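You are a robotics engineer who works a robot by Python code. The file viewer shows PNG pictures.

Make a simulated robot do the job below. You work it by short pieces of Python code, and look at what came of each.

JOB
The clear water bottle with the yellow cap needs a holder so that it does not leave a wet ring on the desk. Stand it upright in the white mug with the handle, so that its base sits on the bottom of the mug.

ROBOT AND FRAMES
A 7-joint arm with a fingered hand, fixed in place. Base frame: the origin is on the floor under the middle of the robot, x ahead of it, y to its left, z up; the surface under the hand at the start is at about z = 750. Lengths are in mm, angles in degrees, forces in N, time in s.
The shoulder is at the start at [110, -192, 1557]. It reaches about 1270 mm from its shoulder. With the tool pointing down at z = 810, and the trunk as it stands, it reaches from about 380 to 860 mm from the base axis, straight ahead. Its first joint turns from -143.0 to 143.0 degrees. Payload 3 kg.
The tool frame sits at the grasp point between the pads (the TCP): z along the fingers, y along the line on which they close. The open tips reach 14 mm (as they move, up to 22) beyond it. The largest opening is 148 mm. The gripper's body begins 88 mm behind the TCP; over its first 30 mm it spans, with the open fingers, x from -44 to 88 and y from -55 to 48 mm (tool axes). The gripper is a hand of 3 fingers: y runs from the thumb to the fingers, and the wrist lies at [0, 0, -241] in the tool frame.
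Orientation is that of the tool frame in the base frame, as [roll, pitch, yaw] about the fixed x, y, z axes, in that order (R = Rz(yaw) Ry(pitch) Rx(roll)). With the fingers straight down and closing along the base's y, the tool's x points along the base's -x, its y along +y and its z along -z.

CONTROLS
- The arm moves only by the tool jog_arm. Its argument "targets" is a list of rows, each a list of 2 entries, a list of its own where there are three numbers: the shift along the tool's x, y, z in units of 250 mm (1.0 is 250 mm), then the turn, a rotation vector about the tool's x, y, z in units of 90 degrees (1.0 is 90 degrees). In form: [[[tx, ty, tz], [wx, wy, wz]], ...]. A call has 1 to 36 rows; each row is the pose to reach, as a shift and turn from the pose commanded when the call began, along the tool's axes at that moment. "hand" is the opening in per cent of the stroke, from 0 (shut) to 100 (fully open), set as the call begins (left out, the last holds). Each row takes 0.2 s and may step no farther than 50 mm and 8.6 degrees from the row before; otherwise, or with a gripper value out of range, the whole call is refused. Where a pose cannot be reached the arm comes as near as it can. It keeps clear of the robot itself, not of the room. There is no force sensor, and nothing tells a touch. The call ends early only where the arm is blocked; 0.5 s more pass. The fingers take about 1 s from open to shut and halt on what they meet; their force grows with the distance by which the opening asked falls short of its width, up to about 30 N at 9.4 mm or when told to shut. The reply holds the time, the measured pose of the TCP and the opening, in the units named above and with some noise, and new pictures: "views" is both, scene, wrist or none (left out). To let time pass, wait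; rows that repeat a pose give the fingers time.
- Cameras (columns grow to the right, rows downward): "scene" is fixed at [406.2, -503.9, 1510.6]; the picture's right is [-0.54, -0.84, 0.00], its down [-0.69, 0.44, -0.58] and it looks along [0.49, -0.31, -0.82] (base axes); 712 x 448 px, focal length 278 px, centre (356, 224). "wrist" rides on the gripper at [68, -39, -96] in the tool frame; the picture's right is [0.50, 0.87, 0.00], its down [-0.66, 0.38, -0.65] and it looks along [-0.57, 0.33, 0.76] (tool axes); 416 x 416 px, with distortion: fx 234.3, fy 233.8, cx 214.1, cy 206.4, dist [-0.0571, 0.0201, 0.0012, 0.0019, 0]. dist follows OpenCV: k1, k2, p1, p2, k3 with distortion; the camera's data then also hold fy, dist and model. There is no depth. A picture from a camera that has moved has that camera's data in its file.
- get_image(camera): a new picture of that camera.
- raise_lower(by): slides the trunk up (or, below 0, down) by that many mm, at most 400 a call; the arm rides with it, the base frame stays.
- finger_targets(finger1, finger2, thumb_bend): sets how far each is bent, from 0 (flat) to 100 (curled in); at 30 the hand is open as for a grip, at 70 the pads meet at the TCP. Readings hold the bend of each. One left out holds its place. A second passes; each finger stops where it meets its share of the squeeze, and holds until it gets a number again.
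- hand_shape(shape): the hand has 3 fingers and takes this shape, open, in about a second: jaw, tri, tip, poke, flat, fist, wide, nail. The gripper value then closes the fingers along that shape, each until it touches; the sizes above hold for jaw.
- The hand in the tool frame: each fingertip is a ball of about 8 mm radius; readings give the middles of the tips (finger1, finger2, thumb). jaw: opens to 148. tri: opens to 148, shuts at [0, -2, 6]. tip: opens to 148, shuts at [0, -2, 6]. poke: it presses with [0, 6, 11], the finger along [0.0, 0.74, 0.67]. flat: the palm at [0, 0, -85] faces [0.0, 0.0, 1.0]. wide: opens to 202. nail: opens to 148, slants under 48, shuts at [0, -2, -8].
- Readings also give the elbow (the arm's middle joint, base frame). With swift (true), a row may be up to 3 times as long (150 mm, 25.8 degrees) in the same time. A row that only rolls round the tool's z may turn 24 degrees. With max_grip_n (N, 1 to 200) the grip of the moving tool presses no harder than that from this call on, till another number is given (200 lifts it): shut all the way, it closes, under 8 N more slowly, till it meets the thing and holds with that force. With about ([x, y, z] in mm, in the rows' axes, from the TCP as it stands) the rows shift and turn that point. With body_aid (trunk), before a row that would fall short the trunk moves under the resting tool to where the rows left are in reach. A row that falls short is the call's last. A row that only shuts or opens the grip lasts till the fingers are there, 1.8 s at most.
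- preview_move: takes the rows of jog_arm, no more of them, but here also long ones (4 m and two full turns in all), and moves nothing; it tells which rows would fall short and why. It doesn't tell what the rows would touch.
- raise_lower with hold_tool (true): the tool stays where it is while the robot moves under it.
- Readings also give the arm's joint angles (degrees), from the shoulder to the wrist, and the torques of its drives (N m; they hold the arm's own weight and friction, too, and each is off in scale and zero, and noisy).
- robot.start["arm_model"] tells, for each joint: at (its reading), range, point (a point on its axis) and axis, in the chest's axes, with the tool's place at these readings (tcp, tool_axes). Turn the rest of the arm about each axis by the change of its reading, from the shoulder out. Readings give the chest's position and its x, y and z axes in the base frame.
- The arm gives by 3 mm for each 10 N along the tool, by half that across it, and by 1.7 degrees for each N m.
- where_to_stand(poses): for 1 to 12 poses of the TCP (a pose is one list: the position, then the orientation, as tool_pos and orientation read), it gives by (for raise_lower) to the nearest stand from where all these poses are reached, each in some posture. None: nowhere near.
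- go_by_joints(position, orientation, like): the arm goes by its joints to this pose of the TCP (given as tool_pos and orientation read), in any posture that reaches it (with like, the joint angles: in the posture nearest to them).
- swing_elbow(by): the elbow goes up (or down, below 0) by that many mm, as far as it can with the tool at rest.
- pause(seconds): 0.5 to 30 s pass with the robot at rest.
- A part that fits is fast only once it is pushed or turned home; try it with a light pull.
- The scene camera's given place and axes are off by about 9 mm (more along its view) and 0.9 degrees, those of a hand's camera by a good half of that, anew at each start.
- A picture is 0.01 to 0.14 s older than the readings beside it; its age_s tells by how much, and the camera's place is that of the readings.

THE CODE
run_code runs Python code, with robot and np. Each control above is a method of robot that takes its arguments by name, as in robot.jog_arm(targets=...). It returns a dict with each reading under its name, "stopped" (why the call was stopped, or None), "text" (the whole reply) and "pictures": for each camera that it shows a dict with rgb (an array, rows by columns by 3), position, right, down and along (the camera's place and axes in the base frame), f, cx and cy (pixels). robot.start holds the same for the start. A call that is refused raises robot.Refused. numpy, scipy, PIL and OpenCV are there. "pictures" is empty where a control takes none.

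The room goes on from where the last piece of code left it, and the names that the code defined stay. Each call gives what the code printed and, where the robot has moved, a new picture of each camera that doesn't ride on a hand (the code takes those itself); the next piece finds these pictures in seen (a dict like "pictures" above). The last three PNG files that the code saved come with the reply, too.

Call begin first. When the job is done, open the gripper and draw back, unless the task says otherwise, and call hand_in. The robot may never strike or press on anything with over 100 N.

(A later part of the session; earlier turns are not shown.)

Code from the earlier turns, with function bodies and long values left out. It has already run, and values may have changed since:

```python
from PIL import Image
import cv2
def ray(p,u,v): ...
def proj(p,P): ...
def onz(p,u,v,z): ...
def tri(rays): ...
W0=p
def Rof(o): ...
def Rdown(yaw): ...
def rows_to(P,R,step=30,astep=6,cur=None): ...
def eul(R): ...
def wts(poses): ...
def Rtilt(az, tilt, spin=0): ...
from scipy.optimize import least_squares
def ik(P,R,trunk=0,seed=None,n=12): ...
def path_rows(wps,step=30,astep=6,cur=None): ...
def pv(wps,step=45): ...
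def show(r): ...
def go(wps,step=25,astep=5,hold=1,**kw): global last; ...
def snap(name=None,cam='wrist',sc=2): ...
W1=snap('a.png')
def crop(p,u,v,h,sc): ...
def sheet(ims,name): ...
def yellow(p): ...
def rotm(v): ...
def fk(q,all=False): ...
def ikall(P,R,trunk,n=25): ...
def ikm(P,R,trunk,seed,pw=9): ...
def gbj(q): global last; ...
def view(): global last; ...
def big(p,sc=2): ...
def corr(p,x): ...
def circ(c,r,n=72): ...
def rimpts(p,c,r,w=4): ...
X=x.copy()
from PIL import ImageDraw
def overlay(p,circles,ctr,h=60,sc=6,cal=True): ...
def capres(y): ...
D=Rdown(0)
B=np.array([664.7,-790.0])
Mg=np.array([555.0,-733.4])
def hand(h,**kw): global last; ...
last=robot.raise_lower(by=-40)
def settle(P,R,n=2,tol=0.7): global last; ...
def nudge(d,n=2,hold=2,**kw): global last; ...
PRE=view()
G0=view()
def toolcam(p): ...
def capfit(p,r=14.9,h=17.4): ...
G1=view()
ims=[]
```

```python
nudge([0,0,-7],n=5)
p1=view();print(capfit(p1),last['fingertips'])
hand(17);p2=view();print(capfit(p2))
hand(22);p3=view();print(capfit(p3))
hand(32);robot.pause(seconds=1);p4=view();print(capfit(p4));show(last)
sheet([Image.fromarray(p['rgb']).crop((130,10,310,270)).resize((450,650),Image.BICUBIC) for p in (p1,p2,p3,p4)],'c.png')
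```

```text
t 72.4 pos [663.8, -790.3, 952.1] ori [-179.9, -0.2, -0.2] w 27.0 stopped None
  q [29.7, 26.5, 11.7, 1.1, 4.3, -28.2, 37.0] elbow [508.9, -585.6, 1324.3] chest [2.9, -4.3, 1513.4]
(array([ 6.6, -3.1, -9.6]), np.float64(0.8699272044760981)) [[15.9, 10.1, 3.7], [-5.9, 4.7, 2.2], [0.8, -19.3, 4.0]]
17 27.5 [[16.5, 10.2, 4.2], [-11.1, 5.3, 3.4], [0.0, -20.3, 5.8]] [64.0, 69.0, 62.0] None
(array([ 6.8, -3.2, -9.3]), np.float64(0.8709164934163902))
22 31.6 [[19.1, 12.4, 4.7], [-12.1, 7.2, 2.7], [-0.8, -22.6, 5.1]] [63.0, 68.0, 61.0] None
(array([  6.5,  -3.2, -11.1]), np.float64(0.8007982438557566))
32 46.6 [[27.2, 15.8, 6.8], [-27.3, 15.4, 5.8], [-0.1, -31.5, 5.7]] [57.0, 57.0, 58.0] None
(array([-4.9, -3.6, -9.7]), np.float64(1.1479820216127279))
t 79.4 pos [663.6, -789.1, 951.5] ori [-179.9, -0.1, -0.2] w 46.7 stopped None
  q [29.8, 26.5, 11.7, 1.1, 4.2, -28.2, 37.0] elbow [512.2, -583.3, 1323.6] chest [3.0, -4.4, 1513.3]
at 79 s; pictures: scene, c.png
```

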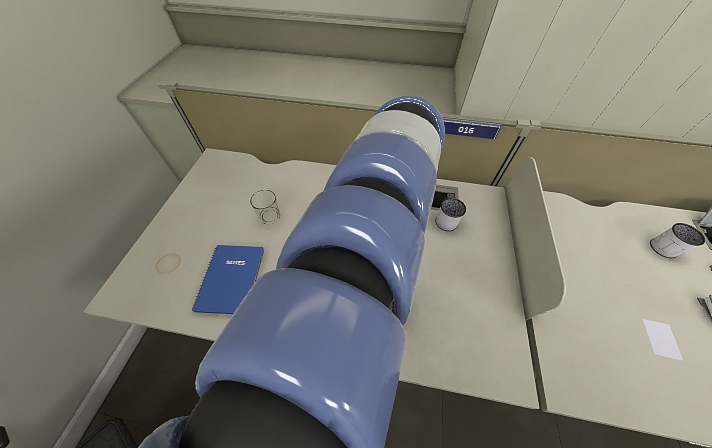

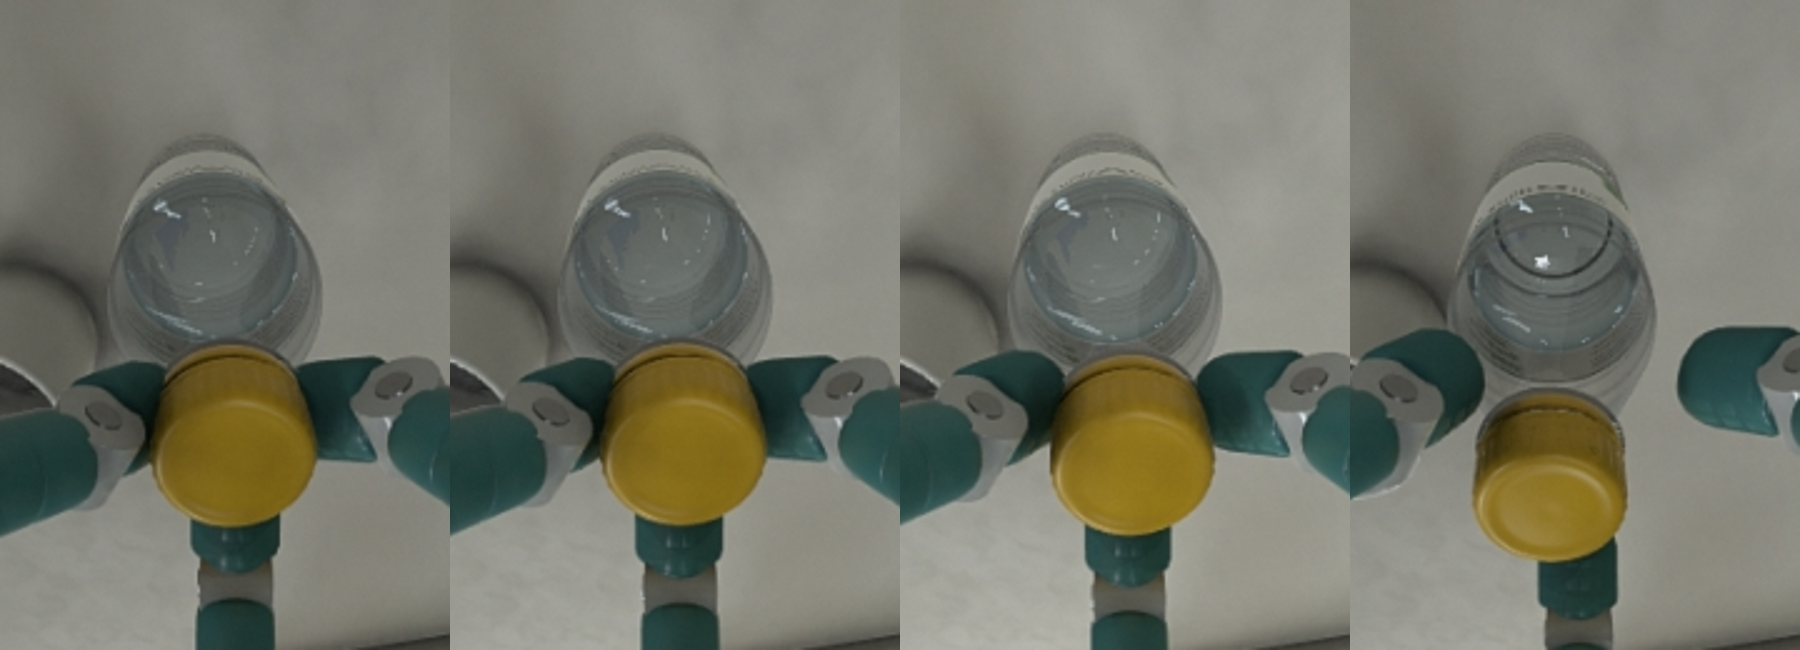

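```python
hand(40)
p=view();c,_=capfit(p);Pc=Rof(p['ori']).apply(c)+p['tp'];print(c,Pc)
go([([Pc[0],Pc[1],959],D)],step=4,hold=2)
for i in range(3):
    p=view();c,_=capfit(p);print('cap in tool',c,p['tp'],p['ori'])
    if np.hypot(*c[:2])<0.9:break
    d=Rof(p['ori']).apply([c[0],c[1],0]);nudge(d*0.8)
def ft(b,b2=None,b3=None):
    global last
    last=robot.finger_targets(finger1=b,finger2=b2 or b,thumb_bend=b3 or b);p=view();print(b,last['bend'],last['fingertips'],last['gripper_width'],'cap',capfit(p)[0]);return p
def strip(ps,name='c.png'): sheet([Image.fromarray(p['rgb']).crop((130,10,310,270)).resize((450,650),Image.BICUBIC) for p in ps],name)
ps=[ft(b) for b in (59,61,62.5)]
strip(ps)
```

```text
40 58.0 [[31.8, 19.2, 5.9], [-33.0, 19.4, 5.5], [-0.5, -38.4, 6.2]] [54.0, 54.0, 54.0] None
[-4.7 -3.9 -9.9] [ 658.9 -785.3  961.4]
t 83.1 pos [660.8, -785.7, 959.3] ori [179.8, 0.2, 0.2] w 58.0 stopped None
  q [25.0, 26.3, 14.8, 1.7, 5.2, -28.9, 35.4] elbow [511.5, -575.1, 1324.3] chest [3.0, -4.3, 1513.3]
cap in tool [-2.4 -0.7 -3.5] [ 660.9 -785.6  959.3] [179.7, 0.2, 0.3]
t 84.7 pos [657.2, -785.0, 960.2] ori [179.7, 0.2, 0.2] w 58.3 stopped None
  q [23.9, 25.8, 15.6, 2.3, 6.2, -29.4, 35.1] elbow [507.4, -571.9, 1315.8] chest [3.0, -4.3, 1513.0]
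cap in tool [ 2.  -0.8 -2.3] [ 657.3 -784.8  960.2] [179.7, 0.2, 0.3]
t 86.1 pos [658.6, -783.9, 961.0] ori [179.7, 0.2, 0.3] w 58.3 stopped None
  q [24.0, 25.8, 15.5, 2.3, 6.0, -29.4, 35.3] elbow [510.5, -571.7, 1316.9] chest [3.0, -4.3, 1513.0]
cap in tool [ 1.   0.6 -2.1] [ 658.5 -784.   961. ] [179.7, 0.2, 0.3]
t 87.7 pos [660.7, -785.8, 960.2] ori [179.7, 0.2, 0.1] w 58.3 stopped None
  q [25.1, 26.0, 14.7, 2.1, 5.5, -29.1, 35.6] elbow [509.3, -574.9, 1320.0] chest [3.0, -4.3, 1513.0]
59 [59.0, 59.0, 60.0] [[25.0, 14.4, 4.7], [-24.9, 13.7, 5.9], [0.2, -28.3, 5.8]] 33.6 cap [-3.2 -0.6 -1.8]
61 [61.0, 61.0, 61.0] [[21.5, 12.2, 5.5], [-20.6, 11.7, 5.8], [0.2, -24.6, 6.0]] 28.3 cap [-3.3 -0.5 -1.6]
62.5 [61.0, 61.0, 62.0] [[19.0, 13.3, 6.8], [-20.1, 12.2, 6.2], [0.5, -21.5, 4.9]] 24.4 cap [-3.9  2.2 -2.2]
at 93 s; pictures: scene, c.png
```

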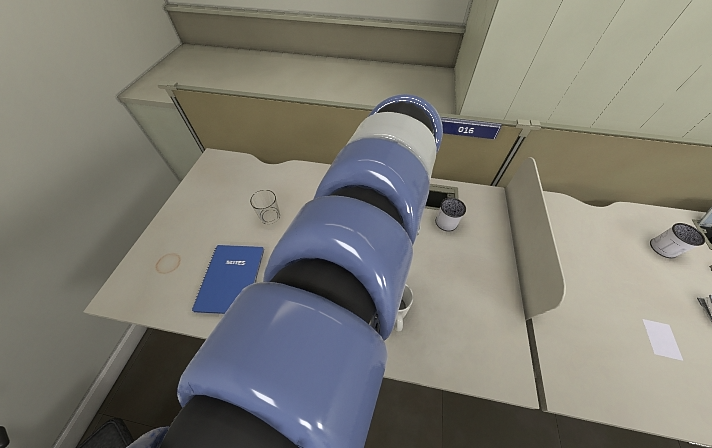

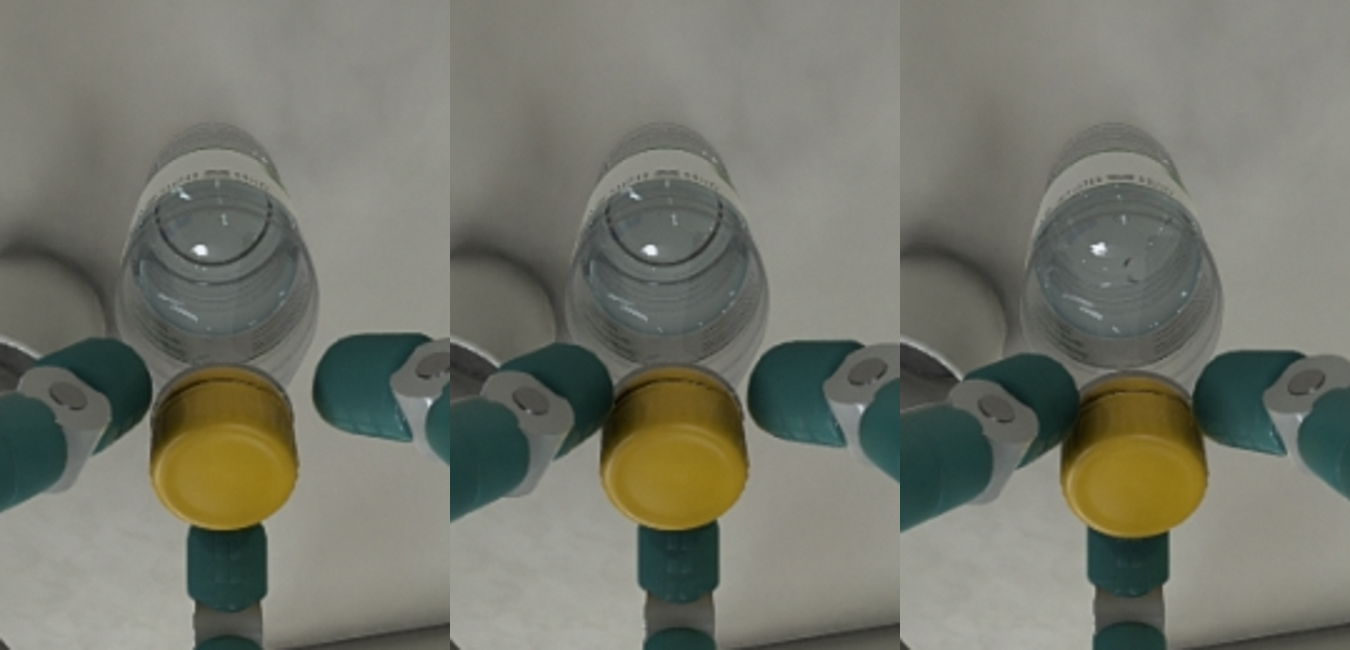

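```python
ps=[ft(b) for b in (64,65)]
robot.pause(seconds=1);p=view();print(last['bend'],last['fingertips'],capfit(p));ps.append(p)
strip(ps)
```

```text
64 [62.0, 61.0, 67.0] [[22.3, 4.3, 6.6], [-18.3, 13.5, 9.1], [-0.7, -19.5, 9.3]] 17.0 cap [-7.7  7.6  7.9]
65 [64.0, 62.0, 65.0] [[13.0, 14.1, 5.8], [-22.6, 4.7, 8.0], [-0.1, -24.4, 10.6]] 25.1 cap [-6.   4.1 -2.3]
[64.0, 62.0, 65.0] [[13.0, 14.1, 5.8], [-22.6, 4.7, 8.0], [-0.1, -24.4, 10.6]] (array([-6.1,  4.4, -2. ]), np.float64(1.1557748563068495))
at 98 s; pictures: scene, c.png
```

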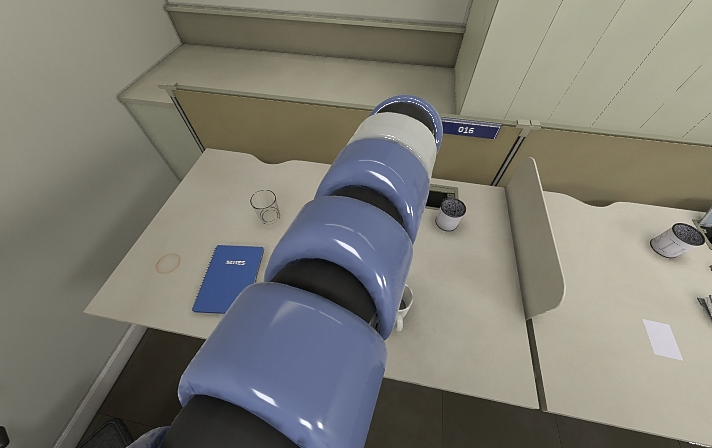

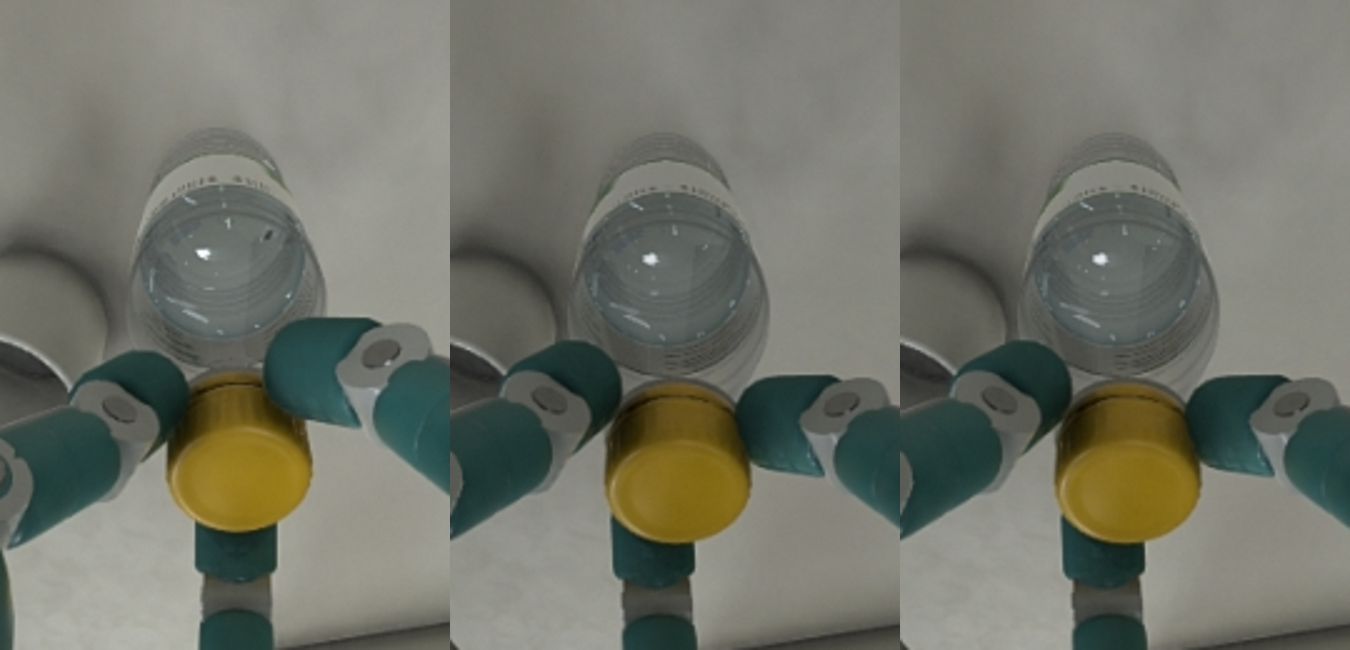

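```python
p0=ps[-1]
nudge([0,0,10],n=5)
ps=[p0]
for i in range(3):
    p=view();print(last['bend'],last['fingertips'],capfit(p),last['joint torques']);ps.append(p)
strip(ps)
```

```text
t 99.5 pos [659.9, -786.5, 969.1] ori [179.6, 0.2, 0.2] w 25.2 stopped None
  q [24.0, 26.0, 15.5, 2.4, 5.8, -29.6, 35.2] elbow [506.3, -570.7, 1322.9] chest [2.1, -5.9, 1513.8]
[64.0, 62.0, 65.0] [[13.4, 14.4, 6.5], [-22.1, 6.4, 7.9], [-0.1, -24.4, 10.6]] (array([-4.3,  1.6, -1. ]), np.float64(1.197130231248457)) [-0.87, 30.48, 1.87, 8.93, -0.09, 0.39, 0.06]
[64.0, 62.0, 65.0] [[13.4, 14.4, 6.5], [-22.1, 6.4, 7.9], [-0.1, -24.4, 10.6]] (array([-4.5,  1.8, -1.2]), np.float64(1.3189467427322112)) [-1.46, 31.34, 1.77, 9.07, -0.04, 0.43, 0.01]
[64.0, 62.0, 65.0] [[13.4, 14.4, 6.5], [-22.1, 6.4, 7.9], [-0.1, -24.4, 10.6]] (array([-4.6,  1.7, -0.7]), np.float64(1.5396626688681407)) [-0.28, 30.51, 1.81, 8.68, -0.06, 0.32, 0.02]
at 103 s; pictures: scene, c.png
```

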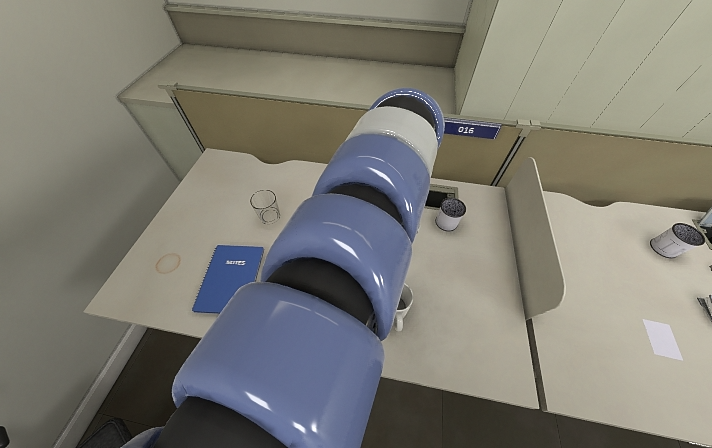

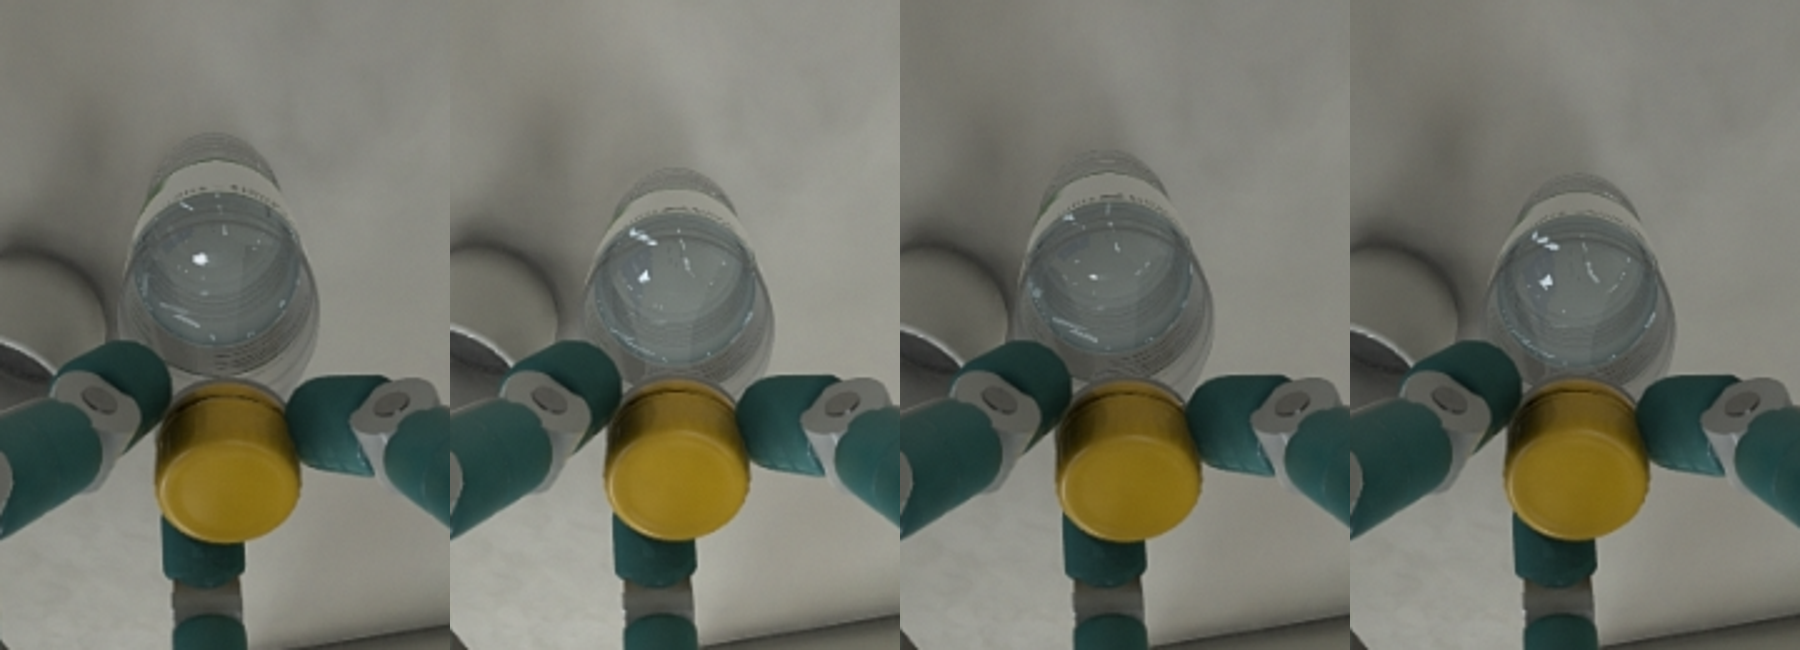

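```python
def rect(p,c,z0=740,z1=975,w=50,sc=4):
    q=corr(p,X);v=np.array(c)-q['position'][:2];v/=np.linalg.norm(v);t=np.array([v[1],-v[0]])
    zz,ss=np.meshgrid(np.arange(z1,z0,-1/sc),np.arange(-w,w,1/sc),indexing='ij')
    P=np.stack([c[0]+ss*t[0],c[1]+ss*t[1],zz],-1).reshape(-1,3);uv=proj(q,P).reshape(*zz.shape,2).astype(np.float32)
    im=Image.fromarray(cv2.remap(p['rgb'],uv[...,0],uv[...,1],cv2.INTER_CUBIC));d=ImageDraw.Draw(im)
    for z in range(750,z1,10):
        y=(z1-z)*sc;d.line([0,y,25,y],fill='red');d.text((28,y-5),str(z),fill='red');d.line([2*w*sc-25,y,2*w*sc,y],fill='red')
    for s_ in(-31.5,31.5):
        for y in range(0,im.height,12): d.point([(w+s_)*sc,y],fill='blue')
    return im
sheet([rect(W0,B),rect(W1,B),rect(W0,Mg)],'a.png')
robot.pause(seconds=3)
ps=[view() for i in range(4)];strip(ps);print(last['bend'],last['fingertips'],capfit(ps[-1]))
```

```text
[64.0, 62.0, 65.0] [[13.4, 14.4, 6.5], [-22.1, 6.4, 7.9], [-0.1, -24.4, 10.6]] (array([-5.8,  1.1, -1. ]), np.float64(1.3895827980697861))
at 110 s; pictures: scene, a.png, c.png
```

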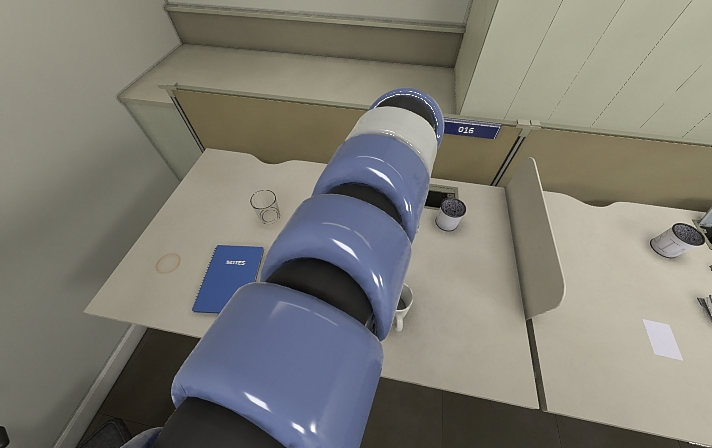

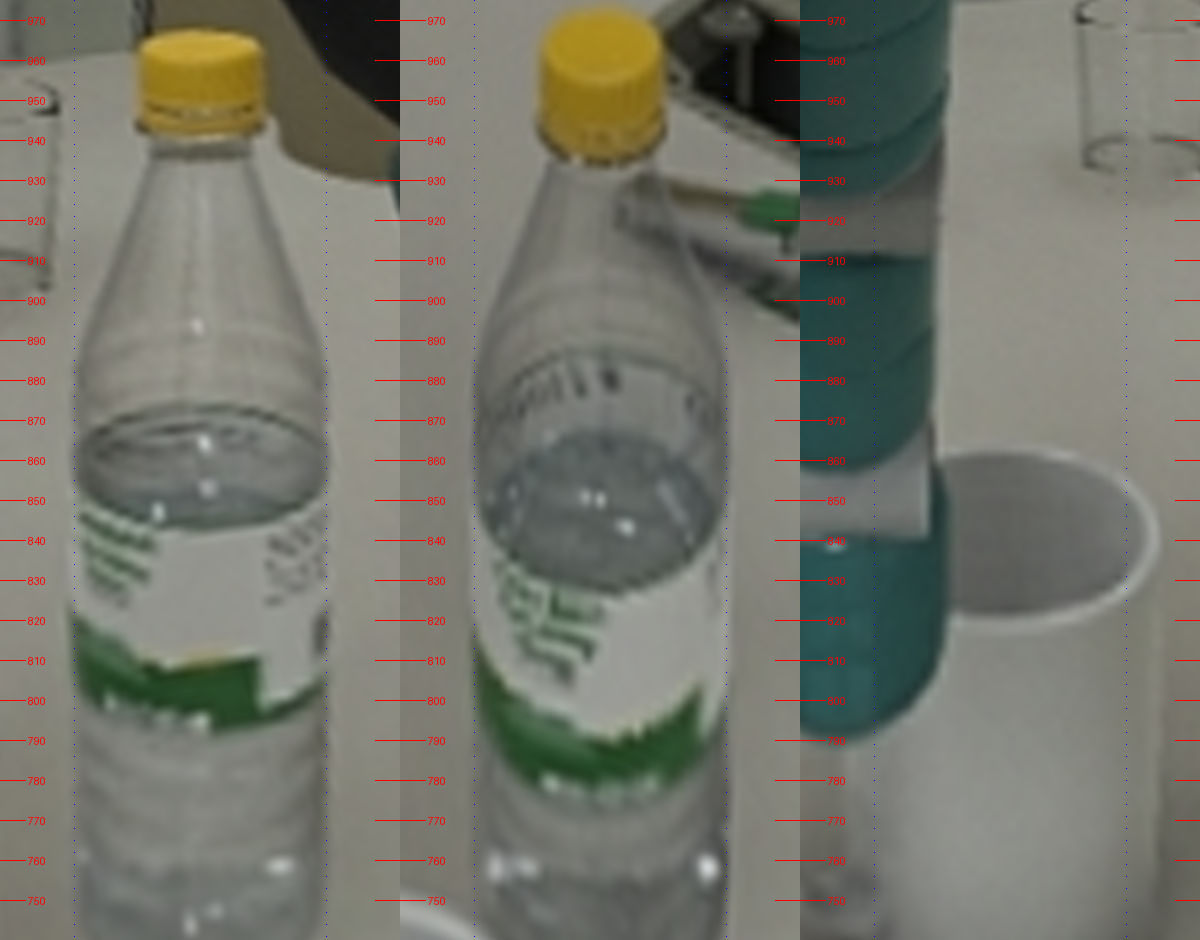

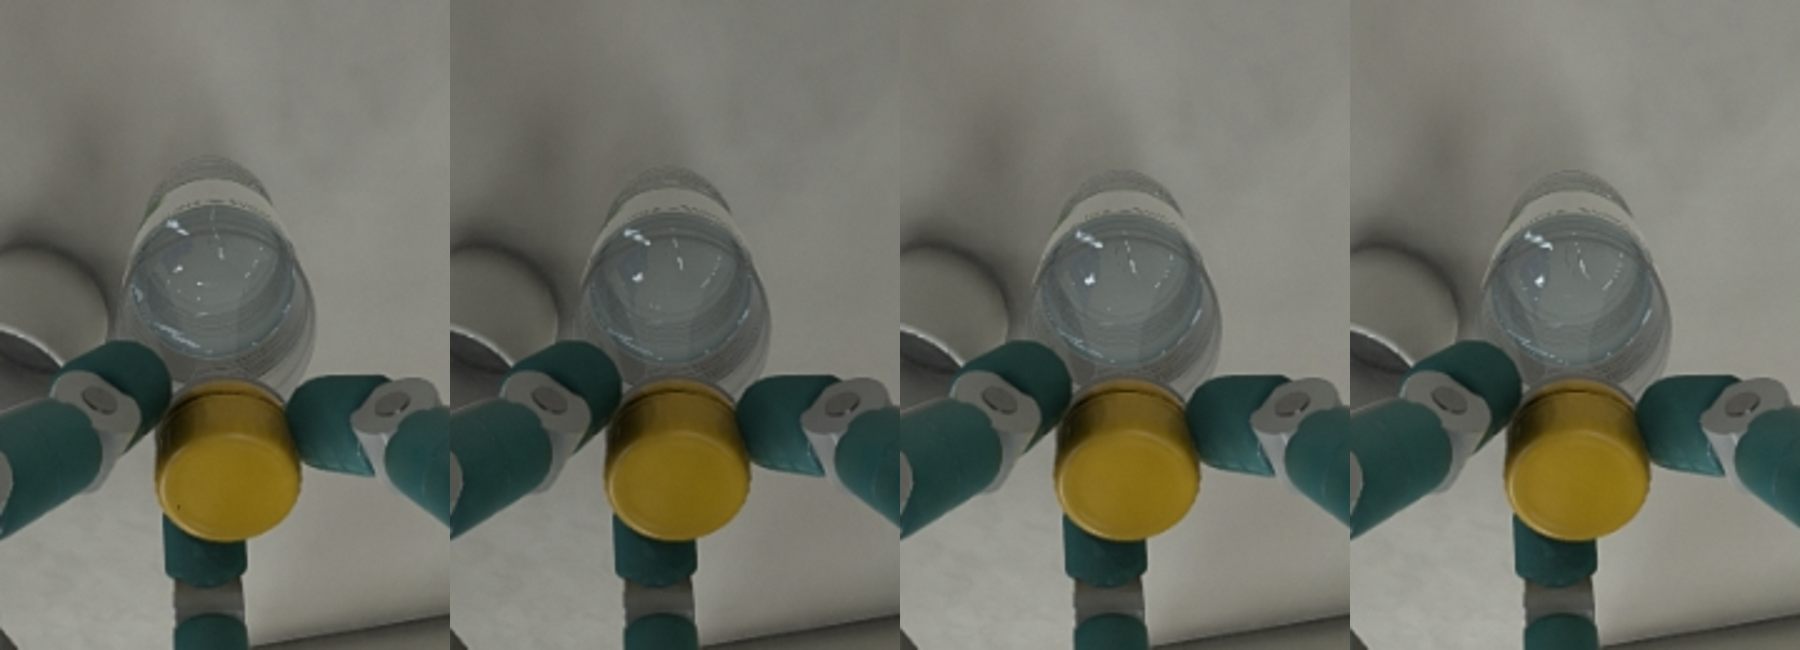

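```python
nudge([0,0,-9],n=6);p1=view()
nudge([-6,-3.5,0],n=4);p2=view()
hand(24);p3=view()
hand(45);robot.pause(seconds=1.5);p4=view();print(capfit(p4));show(last)
strip([p1,p2,p3,p4])
```

```text
t 111.7 pos [660.1, -785.9, 960.9] ori [179.6, 0.2, 0.2] w 25.2 stopped None
  q [24.6, 26.0, 15.0, 2.1, 5.7, -29.2, 35.4] elbow [511.7, -573.4, 1322.9] chest [2.2, -5.9, 1513.8]
t 114.0 pos [653.5, -790.3, 960.0] ori [179.8, 0.1, 0.2] w 25.2 stopped None
  q [24.4, 25.9, 15.6, 2.2, 6.0, -29.3, 34.6] elbow [506.6, -573.7, 1321.9] chest [2.1, -6.0, 1513.8]
24 35.9 [[22.9, 13.2, 5.8], [-24.4, 13.4, 5.9], [-0.4, -26.8, 6.1]] [60.0, 59.0, 61.0] None
45 65.3 [[35.6, 19.9, 6.2], [-36.8, 20.9, 6.2], [0.0, -40.7, 6.1]] [52.0, 51.0, 53.0] None
(array([-17.7,  11.4,  -2.4]), np.float64(0.6791944791991781))
t 120.3 pos [653.6, -789.8, 960.3] ori [179.7, 0.2, 0.3] w 65.3 stopped None
  q [24.5, 25.9, 15.5, 2.2, 5.9, -29.3, 34.7] elbow [505.1, -574.4, 1321.9] chest [1.9, -5.6, 1513.8]
at 120 s; pictures: scene, c.png
```

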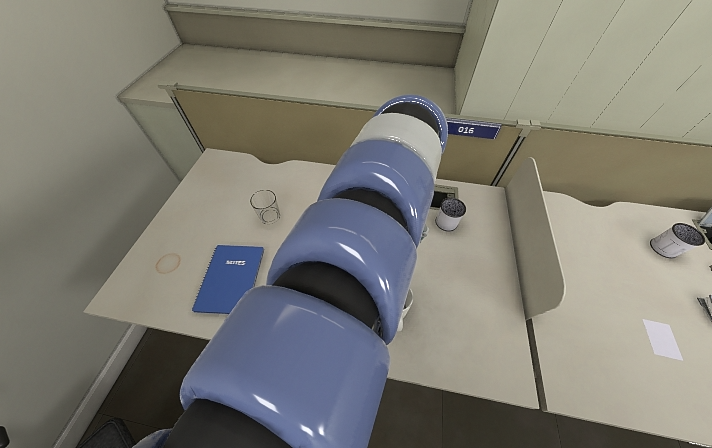

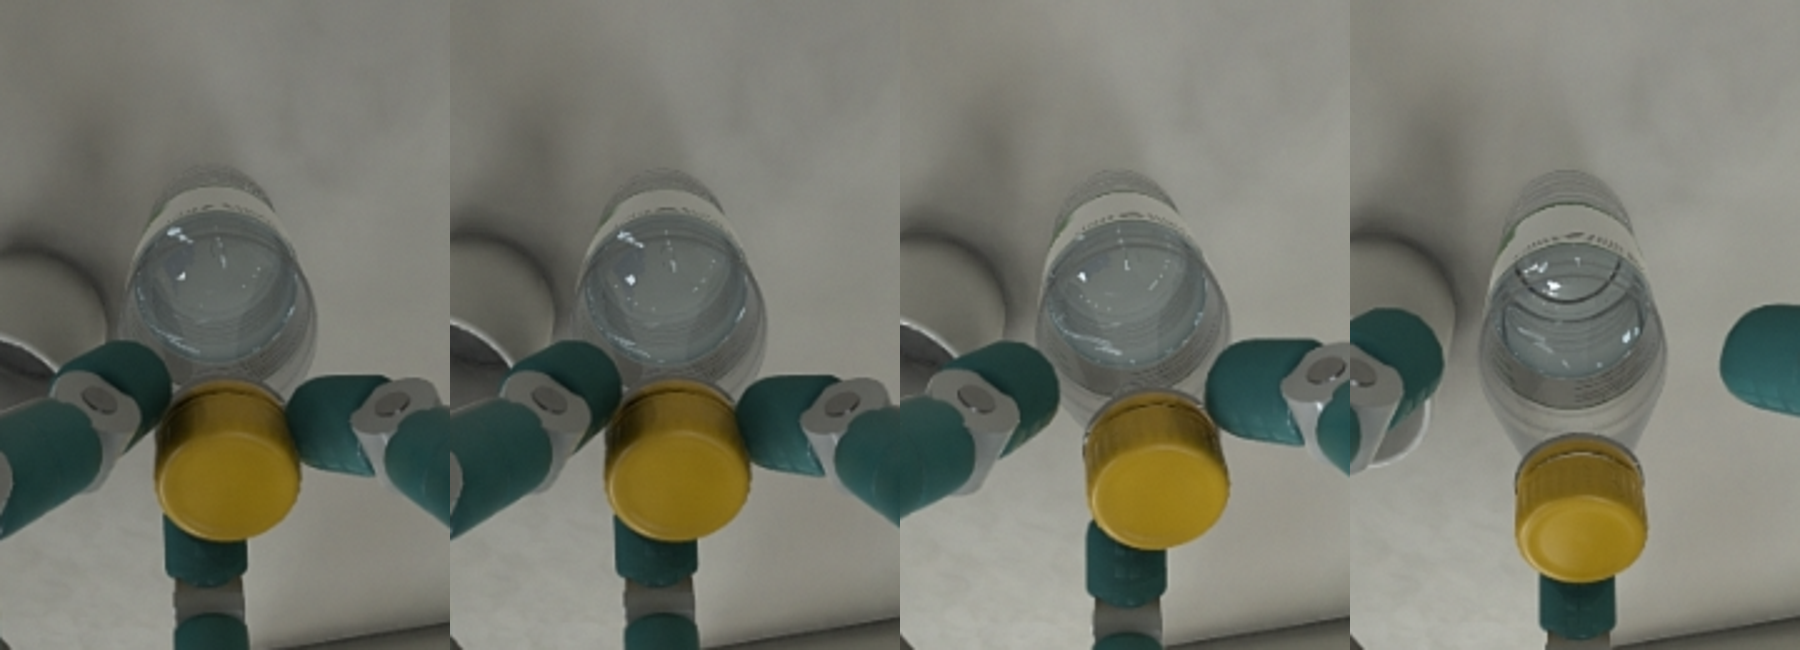

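```python
hand(60);hand(80);robot.pause(seconds=1);p1=view();print(capfit(p1))
go([([640,-800,1000],D)],step=12);p2=view()
go([([640,-800,1000],Rdown(120))],astep=7);p3=view()
go([([640,-800,1000],Rdown(30))],astep=7);p4=view()
rs=[ray(corr(p,X),*yellow(p)[0]) for p in (p1,p2,p3,p4)];print(tri(rs))
for p in (p1,p2,p3,p4):
    c,_=capfit(p);print(Rof(p['ori']).apply(c)+p['tp'])
sheet([big(p,1.2) for p in (p1,p2,p3,p4)],'c.png')
```

```text
60 88.7 [[45.0, 25.5, 5.5], [-45.7, 25.6, 6.2], [0.7, -51.4, 7.0]] [46.0, 46.0, 47.0] None
80 115.5 [[58.2, 34.2, 5.7], [-58.5, 33.3, 6.3], [-0.1, -66.8, 6.5]] [38.0, 38.0, 39.0] None
(array([-17.6,  11.5,  -2.4]), np.float64(0.5820305567139098))
t 126.0 pos [639.8, -799.2, 1002.8] ori [-179.8, 0.3, -0.1] w 115.5 stopped None
  q [21.8, 26.2, 18.3, 3.3, 6.8, -31.4, 32.7] elbow [499.0, -577.2, 1341.8] chest [1.9, -5.6, 1513.8]
t 131.1 pos [640.3, -799.1, 997.4] ori [179.5, 0.1, 119.9] w 115.5 stopped None
  q [22.8, 25.2, 17.9, 4.8, 8.8, -32.3, -86.7] elbow [492.1, -579.6, 1324.6] chest [1.4, -4.7, 1511.2]
t 134.8 pos [640.5, -800.0, 999.9] ori [-180.0, 0.2, 30.1] w 115.5 stopped None
  q [21.1, 28.9, 18.8, -0.7, 1.8, -28.2, 1.2] elbow [507.3, -583.7, 1371.5] chest [1.5, -4.7, 1511.2]
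(array([ 636.9, -799.7,  955.5]), [np.float64(1.1178354614288364), np.float64(0.5481885798220453), np.float64(0.20661916983340226), np.float64(0.8497581383868711)])
[ 636.  -801.3  962.8]
[ 635.  -800.5  961.2]
[ 637.3 -799.9  963.2]
[ 636.7 -799.7  962.2]
at 135 s; pictures: scene, c.png
```

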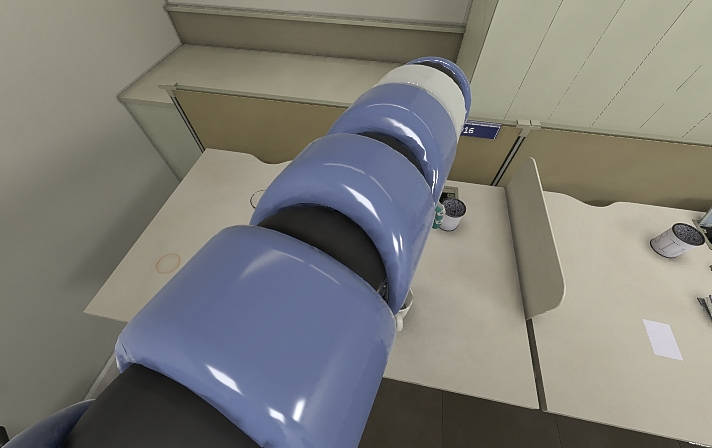

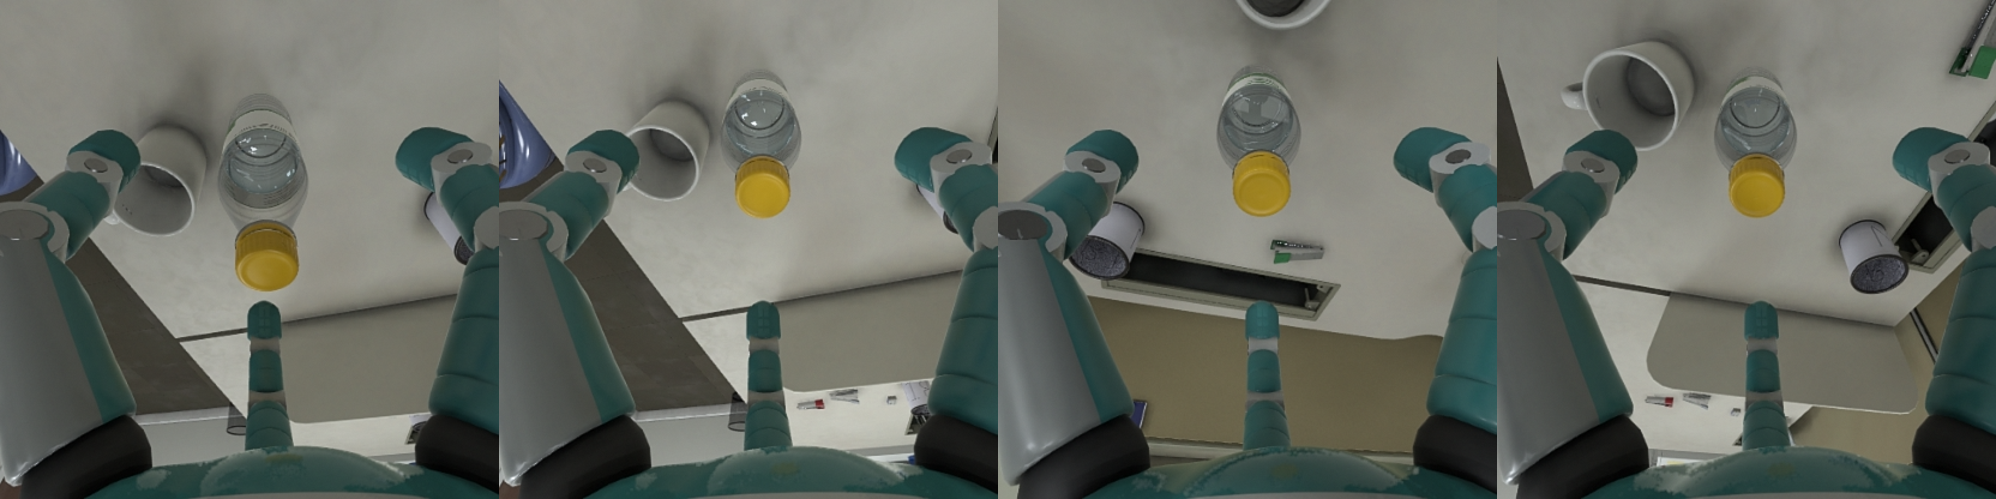

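```python
B2=np.array([636.7,-800.0]);D=Rdown(30)
go([([*B2,1000],D)],step=4,hold=2)
last=robot.raise_lower(by=-70);show(last)
p1=view();c,_=capfit(p1) if True else None;print(c)
go([([*B2,900],D)],step=6,hold=2);p2=view()
sheet([big(p,2) for p in (p1,p2)],'c.png')
```

```text
t 136.1 pos [636.3, -801.6, 1000.8] ori [-180.0, 0.1, 30.0] w 115.5 stopped None
  q [20.2, 29.1, 19.6, -0.8, 1.7, -28.1, 0.6] elbow [507.9, -581.6, 1374.3] chest [1.5, -4.7, 1511.2]
t 137.5 pos [635.9, -798.9, 930.2] ori [179.9, 0.1, 30.1] w 115.5 stopped None
  q [20.1, 29.3, 19.7, -1.1, 1.1, -27.9, 0.5] elbow [507.0, -581.6, 1304.7] chest [2.4, -4.8, 1438.3]
[ -0.2   1.9 -32.1]
t 139.8 pos [636.0, -800.1, 900.4] ori [-180.0, 0.1, 30.1] w 115.5 stopped None
  q [23.3, 28.3, 17.4, -0.9, 2.8, -27.3, 1.6] elbow [506.2, -584.4, 1282.7] chest [2.3, -4.9, 1438.4]
at 140 s; pictures: scene, c.png
```

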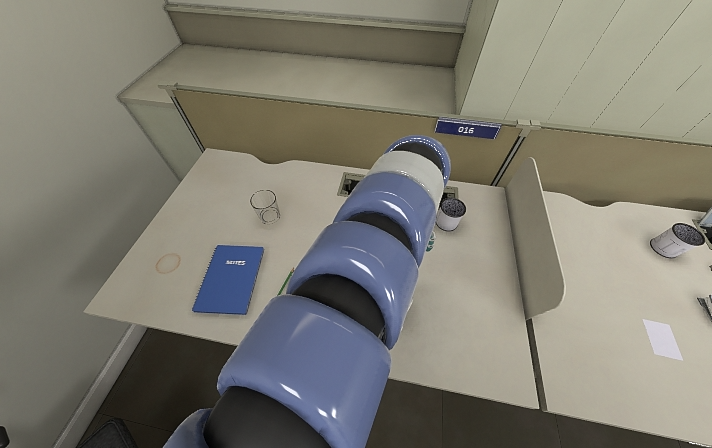

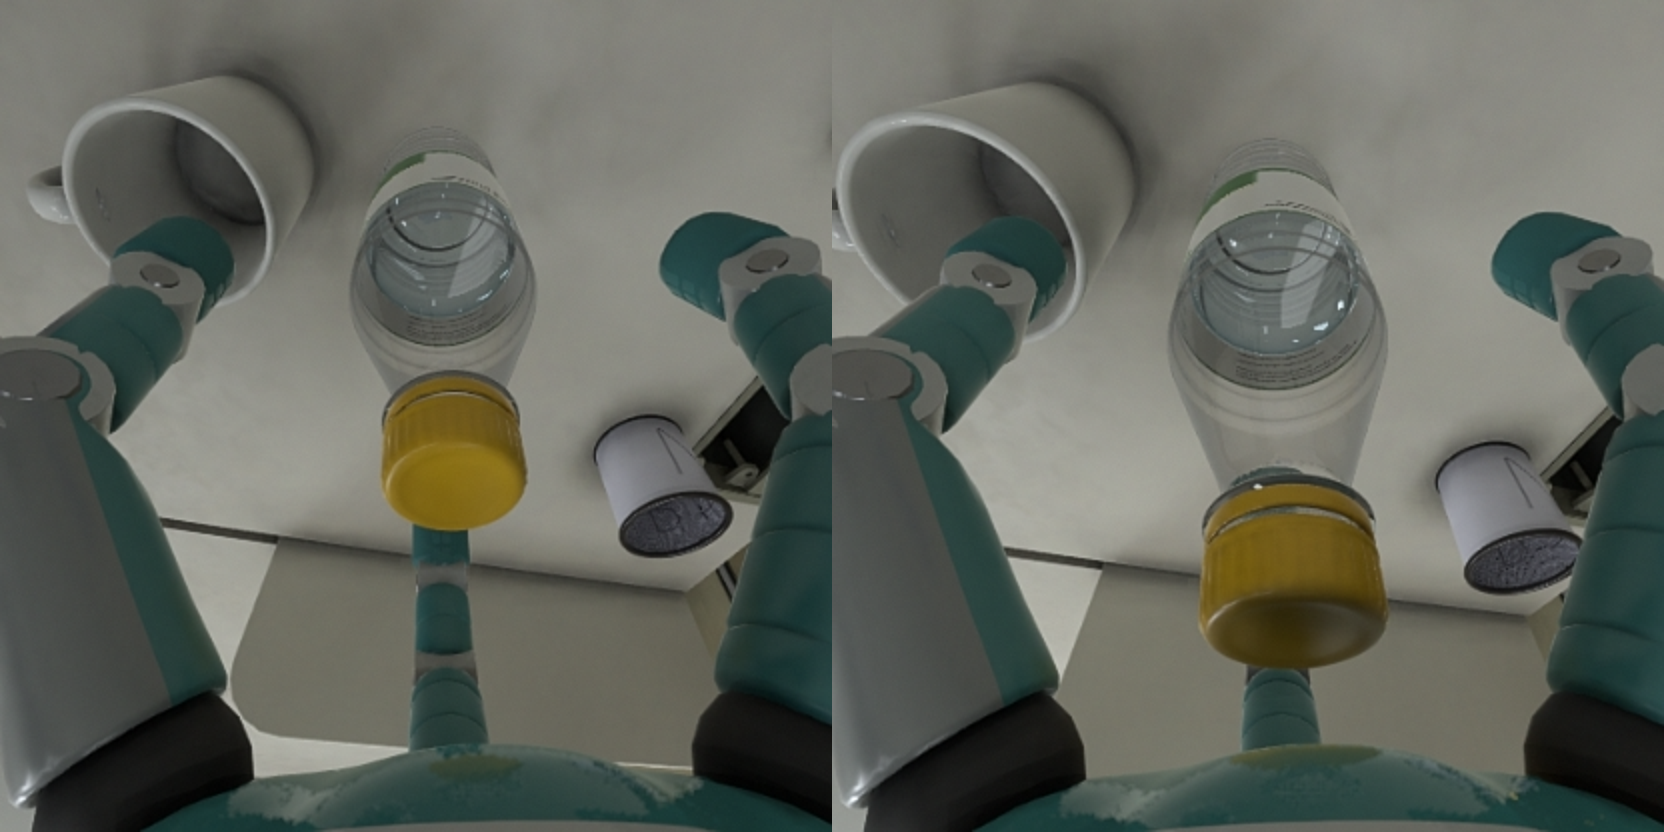

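```python
nudge([0.6,-1.0,-16],n=6);hand(52);p1=view();show(last)
print(capfit(p1) )
big(p1,2).save('c.png')
```

```text
t 142.1 pos [637.2, -801.8, 884.8] ori [-180.0, 0.1, 30.1] w 115.5 stopped None
  q [25.6, 27.6, 15.8, -0.5, 3.6, -27.3, 2.5] elbow [503.6, -588.9, 1268.3] chest [2.3, -4.9, 1438.4]
52 77.2 [[41.5, 22.7, 6.0], [-40.5, 23.2, 5.7], [-0.2, -47.2, 5.7]] [49.0, 49.0, 49.0] None
t 144.9 pos [637.2, -801.5, 884.3] ori [-180.0, 0.1, 30.1] w 77.1 stopped None
  q [25.5, 27.6, 15.9, -0.5, 3.6, -27.2, 2.5] elbow [503.6, -588.9, 1268.3] chest [2.3, -5.0, 1438.4]
(array([-18.9,  16. , -69.9]), np.float64(6.04719187986669))
at 145 s; pictures: scene, c.png
```

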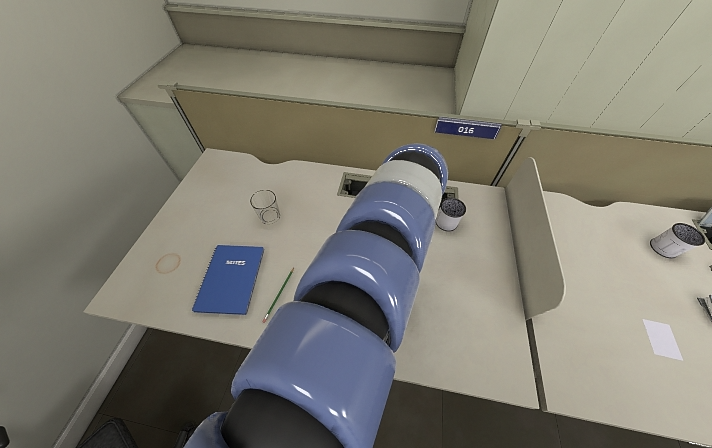

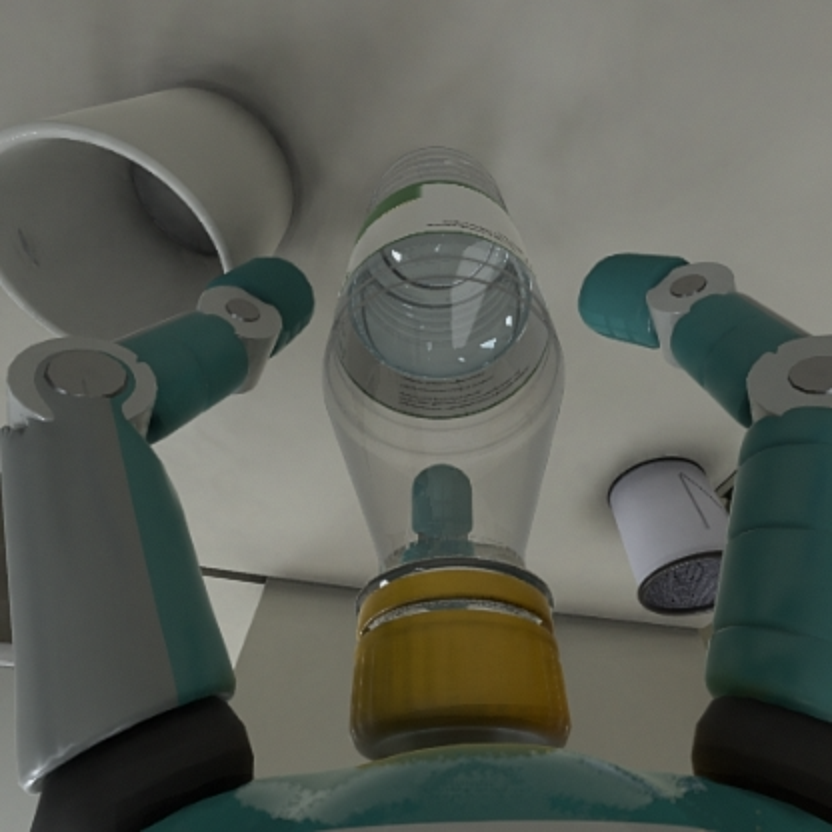

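```python
REF=p1
ps=[]
for h in (44,40,36):
    hand(h,max_grip_n=18);ps.append(view());print('  ',last['fingertips'],last['bend'],last['gripper_width'])
def strip2(ps,name='c.png'): sheet([Image.fromarray(p['rgb']).crop((100,40,340,400)).resize((480,720),Image.BICUBIC) for p in ps],name)
strip2([REF]+ps)
```

```text
44 65.6 [[35.9, 20.4, 6.1], [-34.1, 20.8, 5.7], [-0.2, -41.2, 6.5]] [52.0, 52.0, 52.0] None
   [[35.9, 20.4, 6.1], [-36.2, 19.9, 6.8], [-0.2, -41.2, 6.5]] [52.0, 52.0, 52.0] 65.9
40 59.9 [[33.0, 19.1, 6.1], [-32.1, 18.1, 4.3], [0.2, -37.6, 6.7]] [54.0, 54.0, 54.0] None
   [[32.0, 19.3, 6.0], [-31.5, 17.9, 5.8], [0.2, -37.6, 6.7]] [54.0, 55.0, 54.0] 59.1
36 57.2 [[30.8, 17.6, 5.7], [-30.1, 17.6, 5.3], [0.4, -35.9, 5.6]] [55.0, 55.0, 54.0] None
   [[30.8, 17.6, 5.7], [-30.1, 17.6, 5.3], [0.4, -35.9, 5.6]] [55.0, 55.0, 54.0] 57.1
at 151 s; pictures: scene, c.png
```

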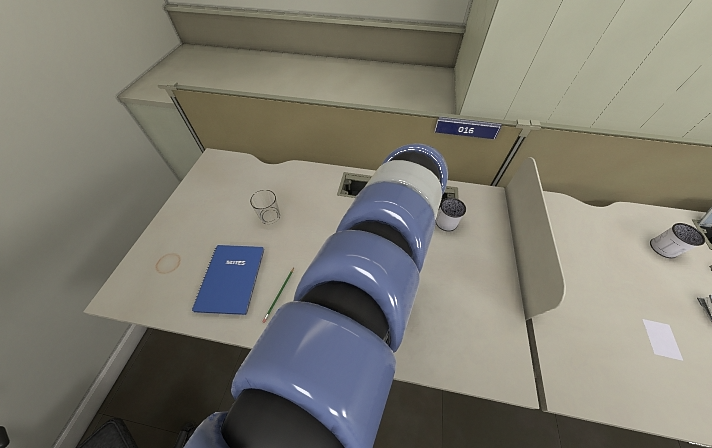

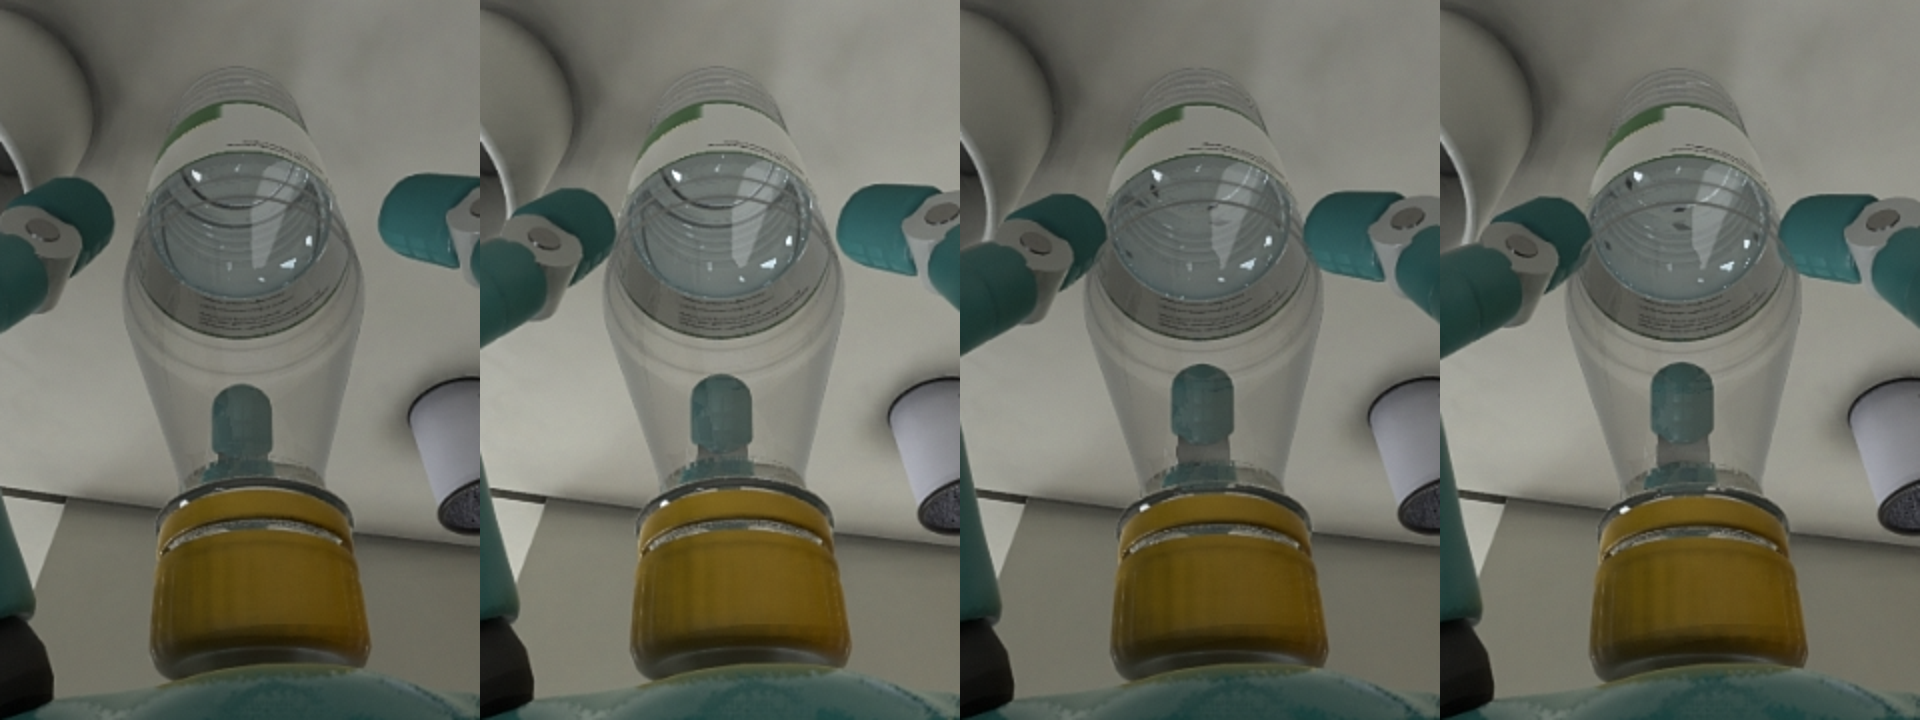

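```python
hand(32);ps=[view()];print('  ',last['fingertips'],last['bend'],last['gripper_width'])
nudge([0,0,15],n=6)
for i in range(3):
    ps.append(view());print('  ',last['fingertips'],last['bend'],last['gripper_width'])
strip2(ps)
```

```text
32 56.7 [[30.5, 18.4, 4.5], [-30.1, 17.6, 5.3], [0.4, -35.9, 5.6]] [55.0, 56.0, 55.0] None
   [[30.5, 18.4, 4.5], [-30.1, 17.6, 5.3], [0.4, -35.9, 5.6]] [55.0, 56.0, 55.0] 56.7
t 154.1 pos [636.4, -801.6, 899.8] ori [-180.0, 0.1, 30.1] w 56.4 stopped None
  q [23.9, 28.1, 17.0, -0.7, 3.0, -27.5, 1.9] elbow [506.1, -587.3, 1279.5] chest [2.6, -5.3, 1438.4]
   [[30.5, 18.4, 4.5], [-30.1, 17.6, 5.3], [0.4, -35.9, 5.6]] [55.0, 56.0, 55.0] 56.4
   [[30.5, 18.4, 4.5], [-30.1, 17.6, 5.3], [0.4, -35.9, 5.6]] [55.0, 56.0, 55.0] 56.4
   [[30.5, 18.4, 4.5], [-30.1, 17.6, 5.3], [0.4, -35.9, 5.6]] [55.0, 56.0, 55.0] 56.4
at 156 s; pictures: scene, c.png
```

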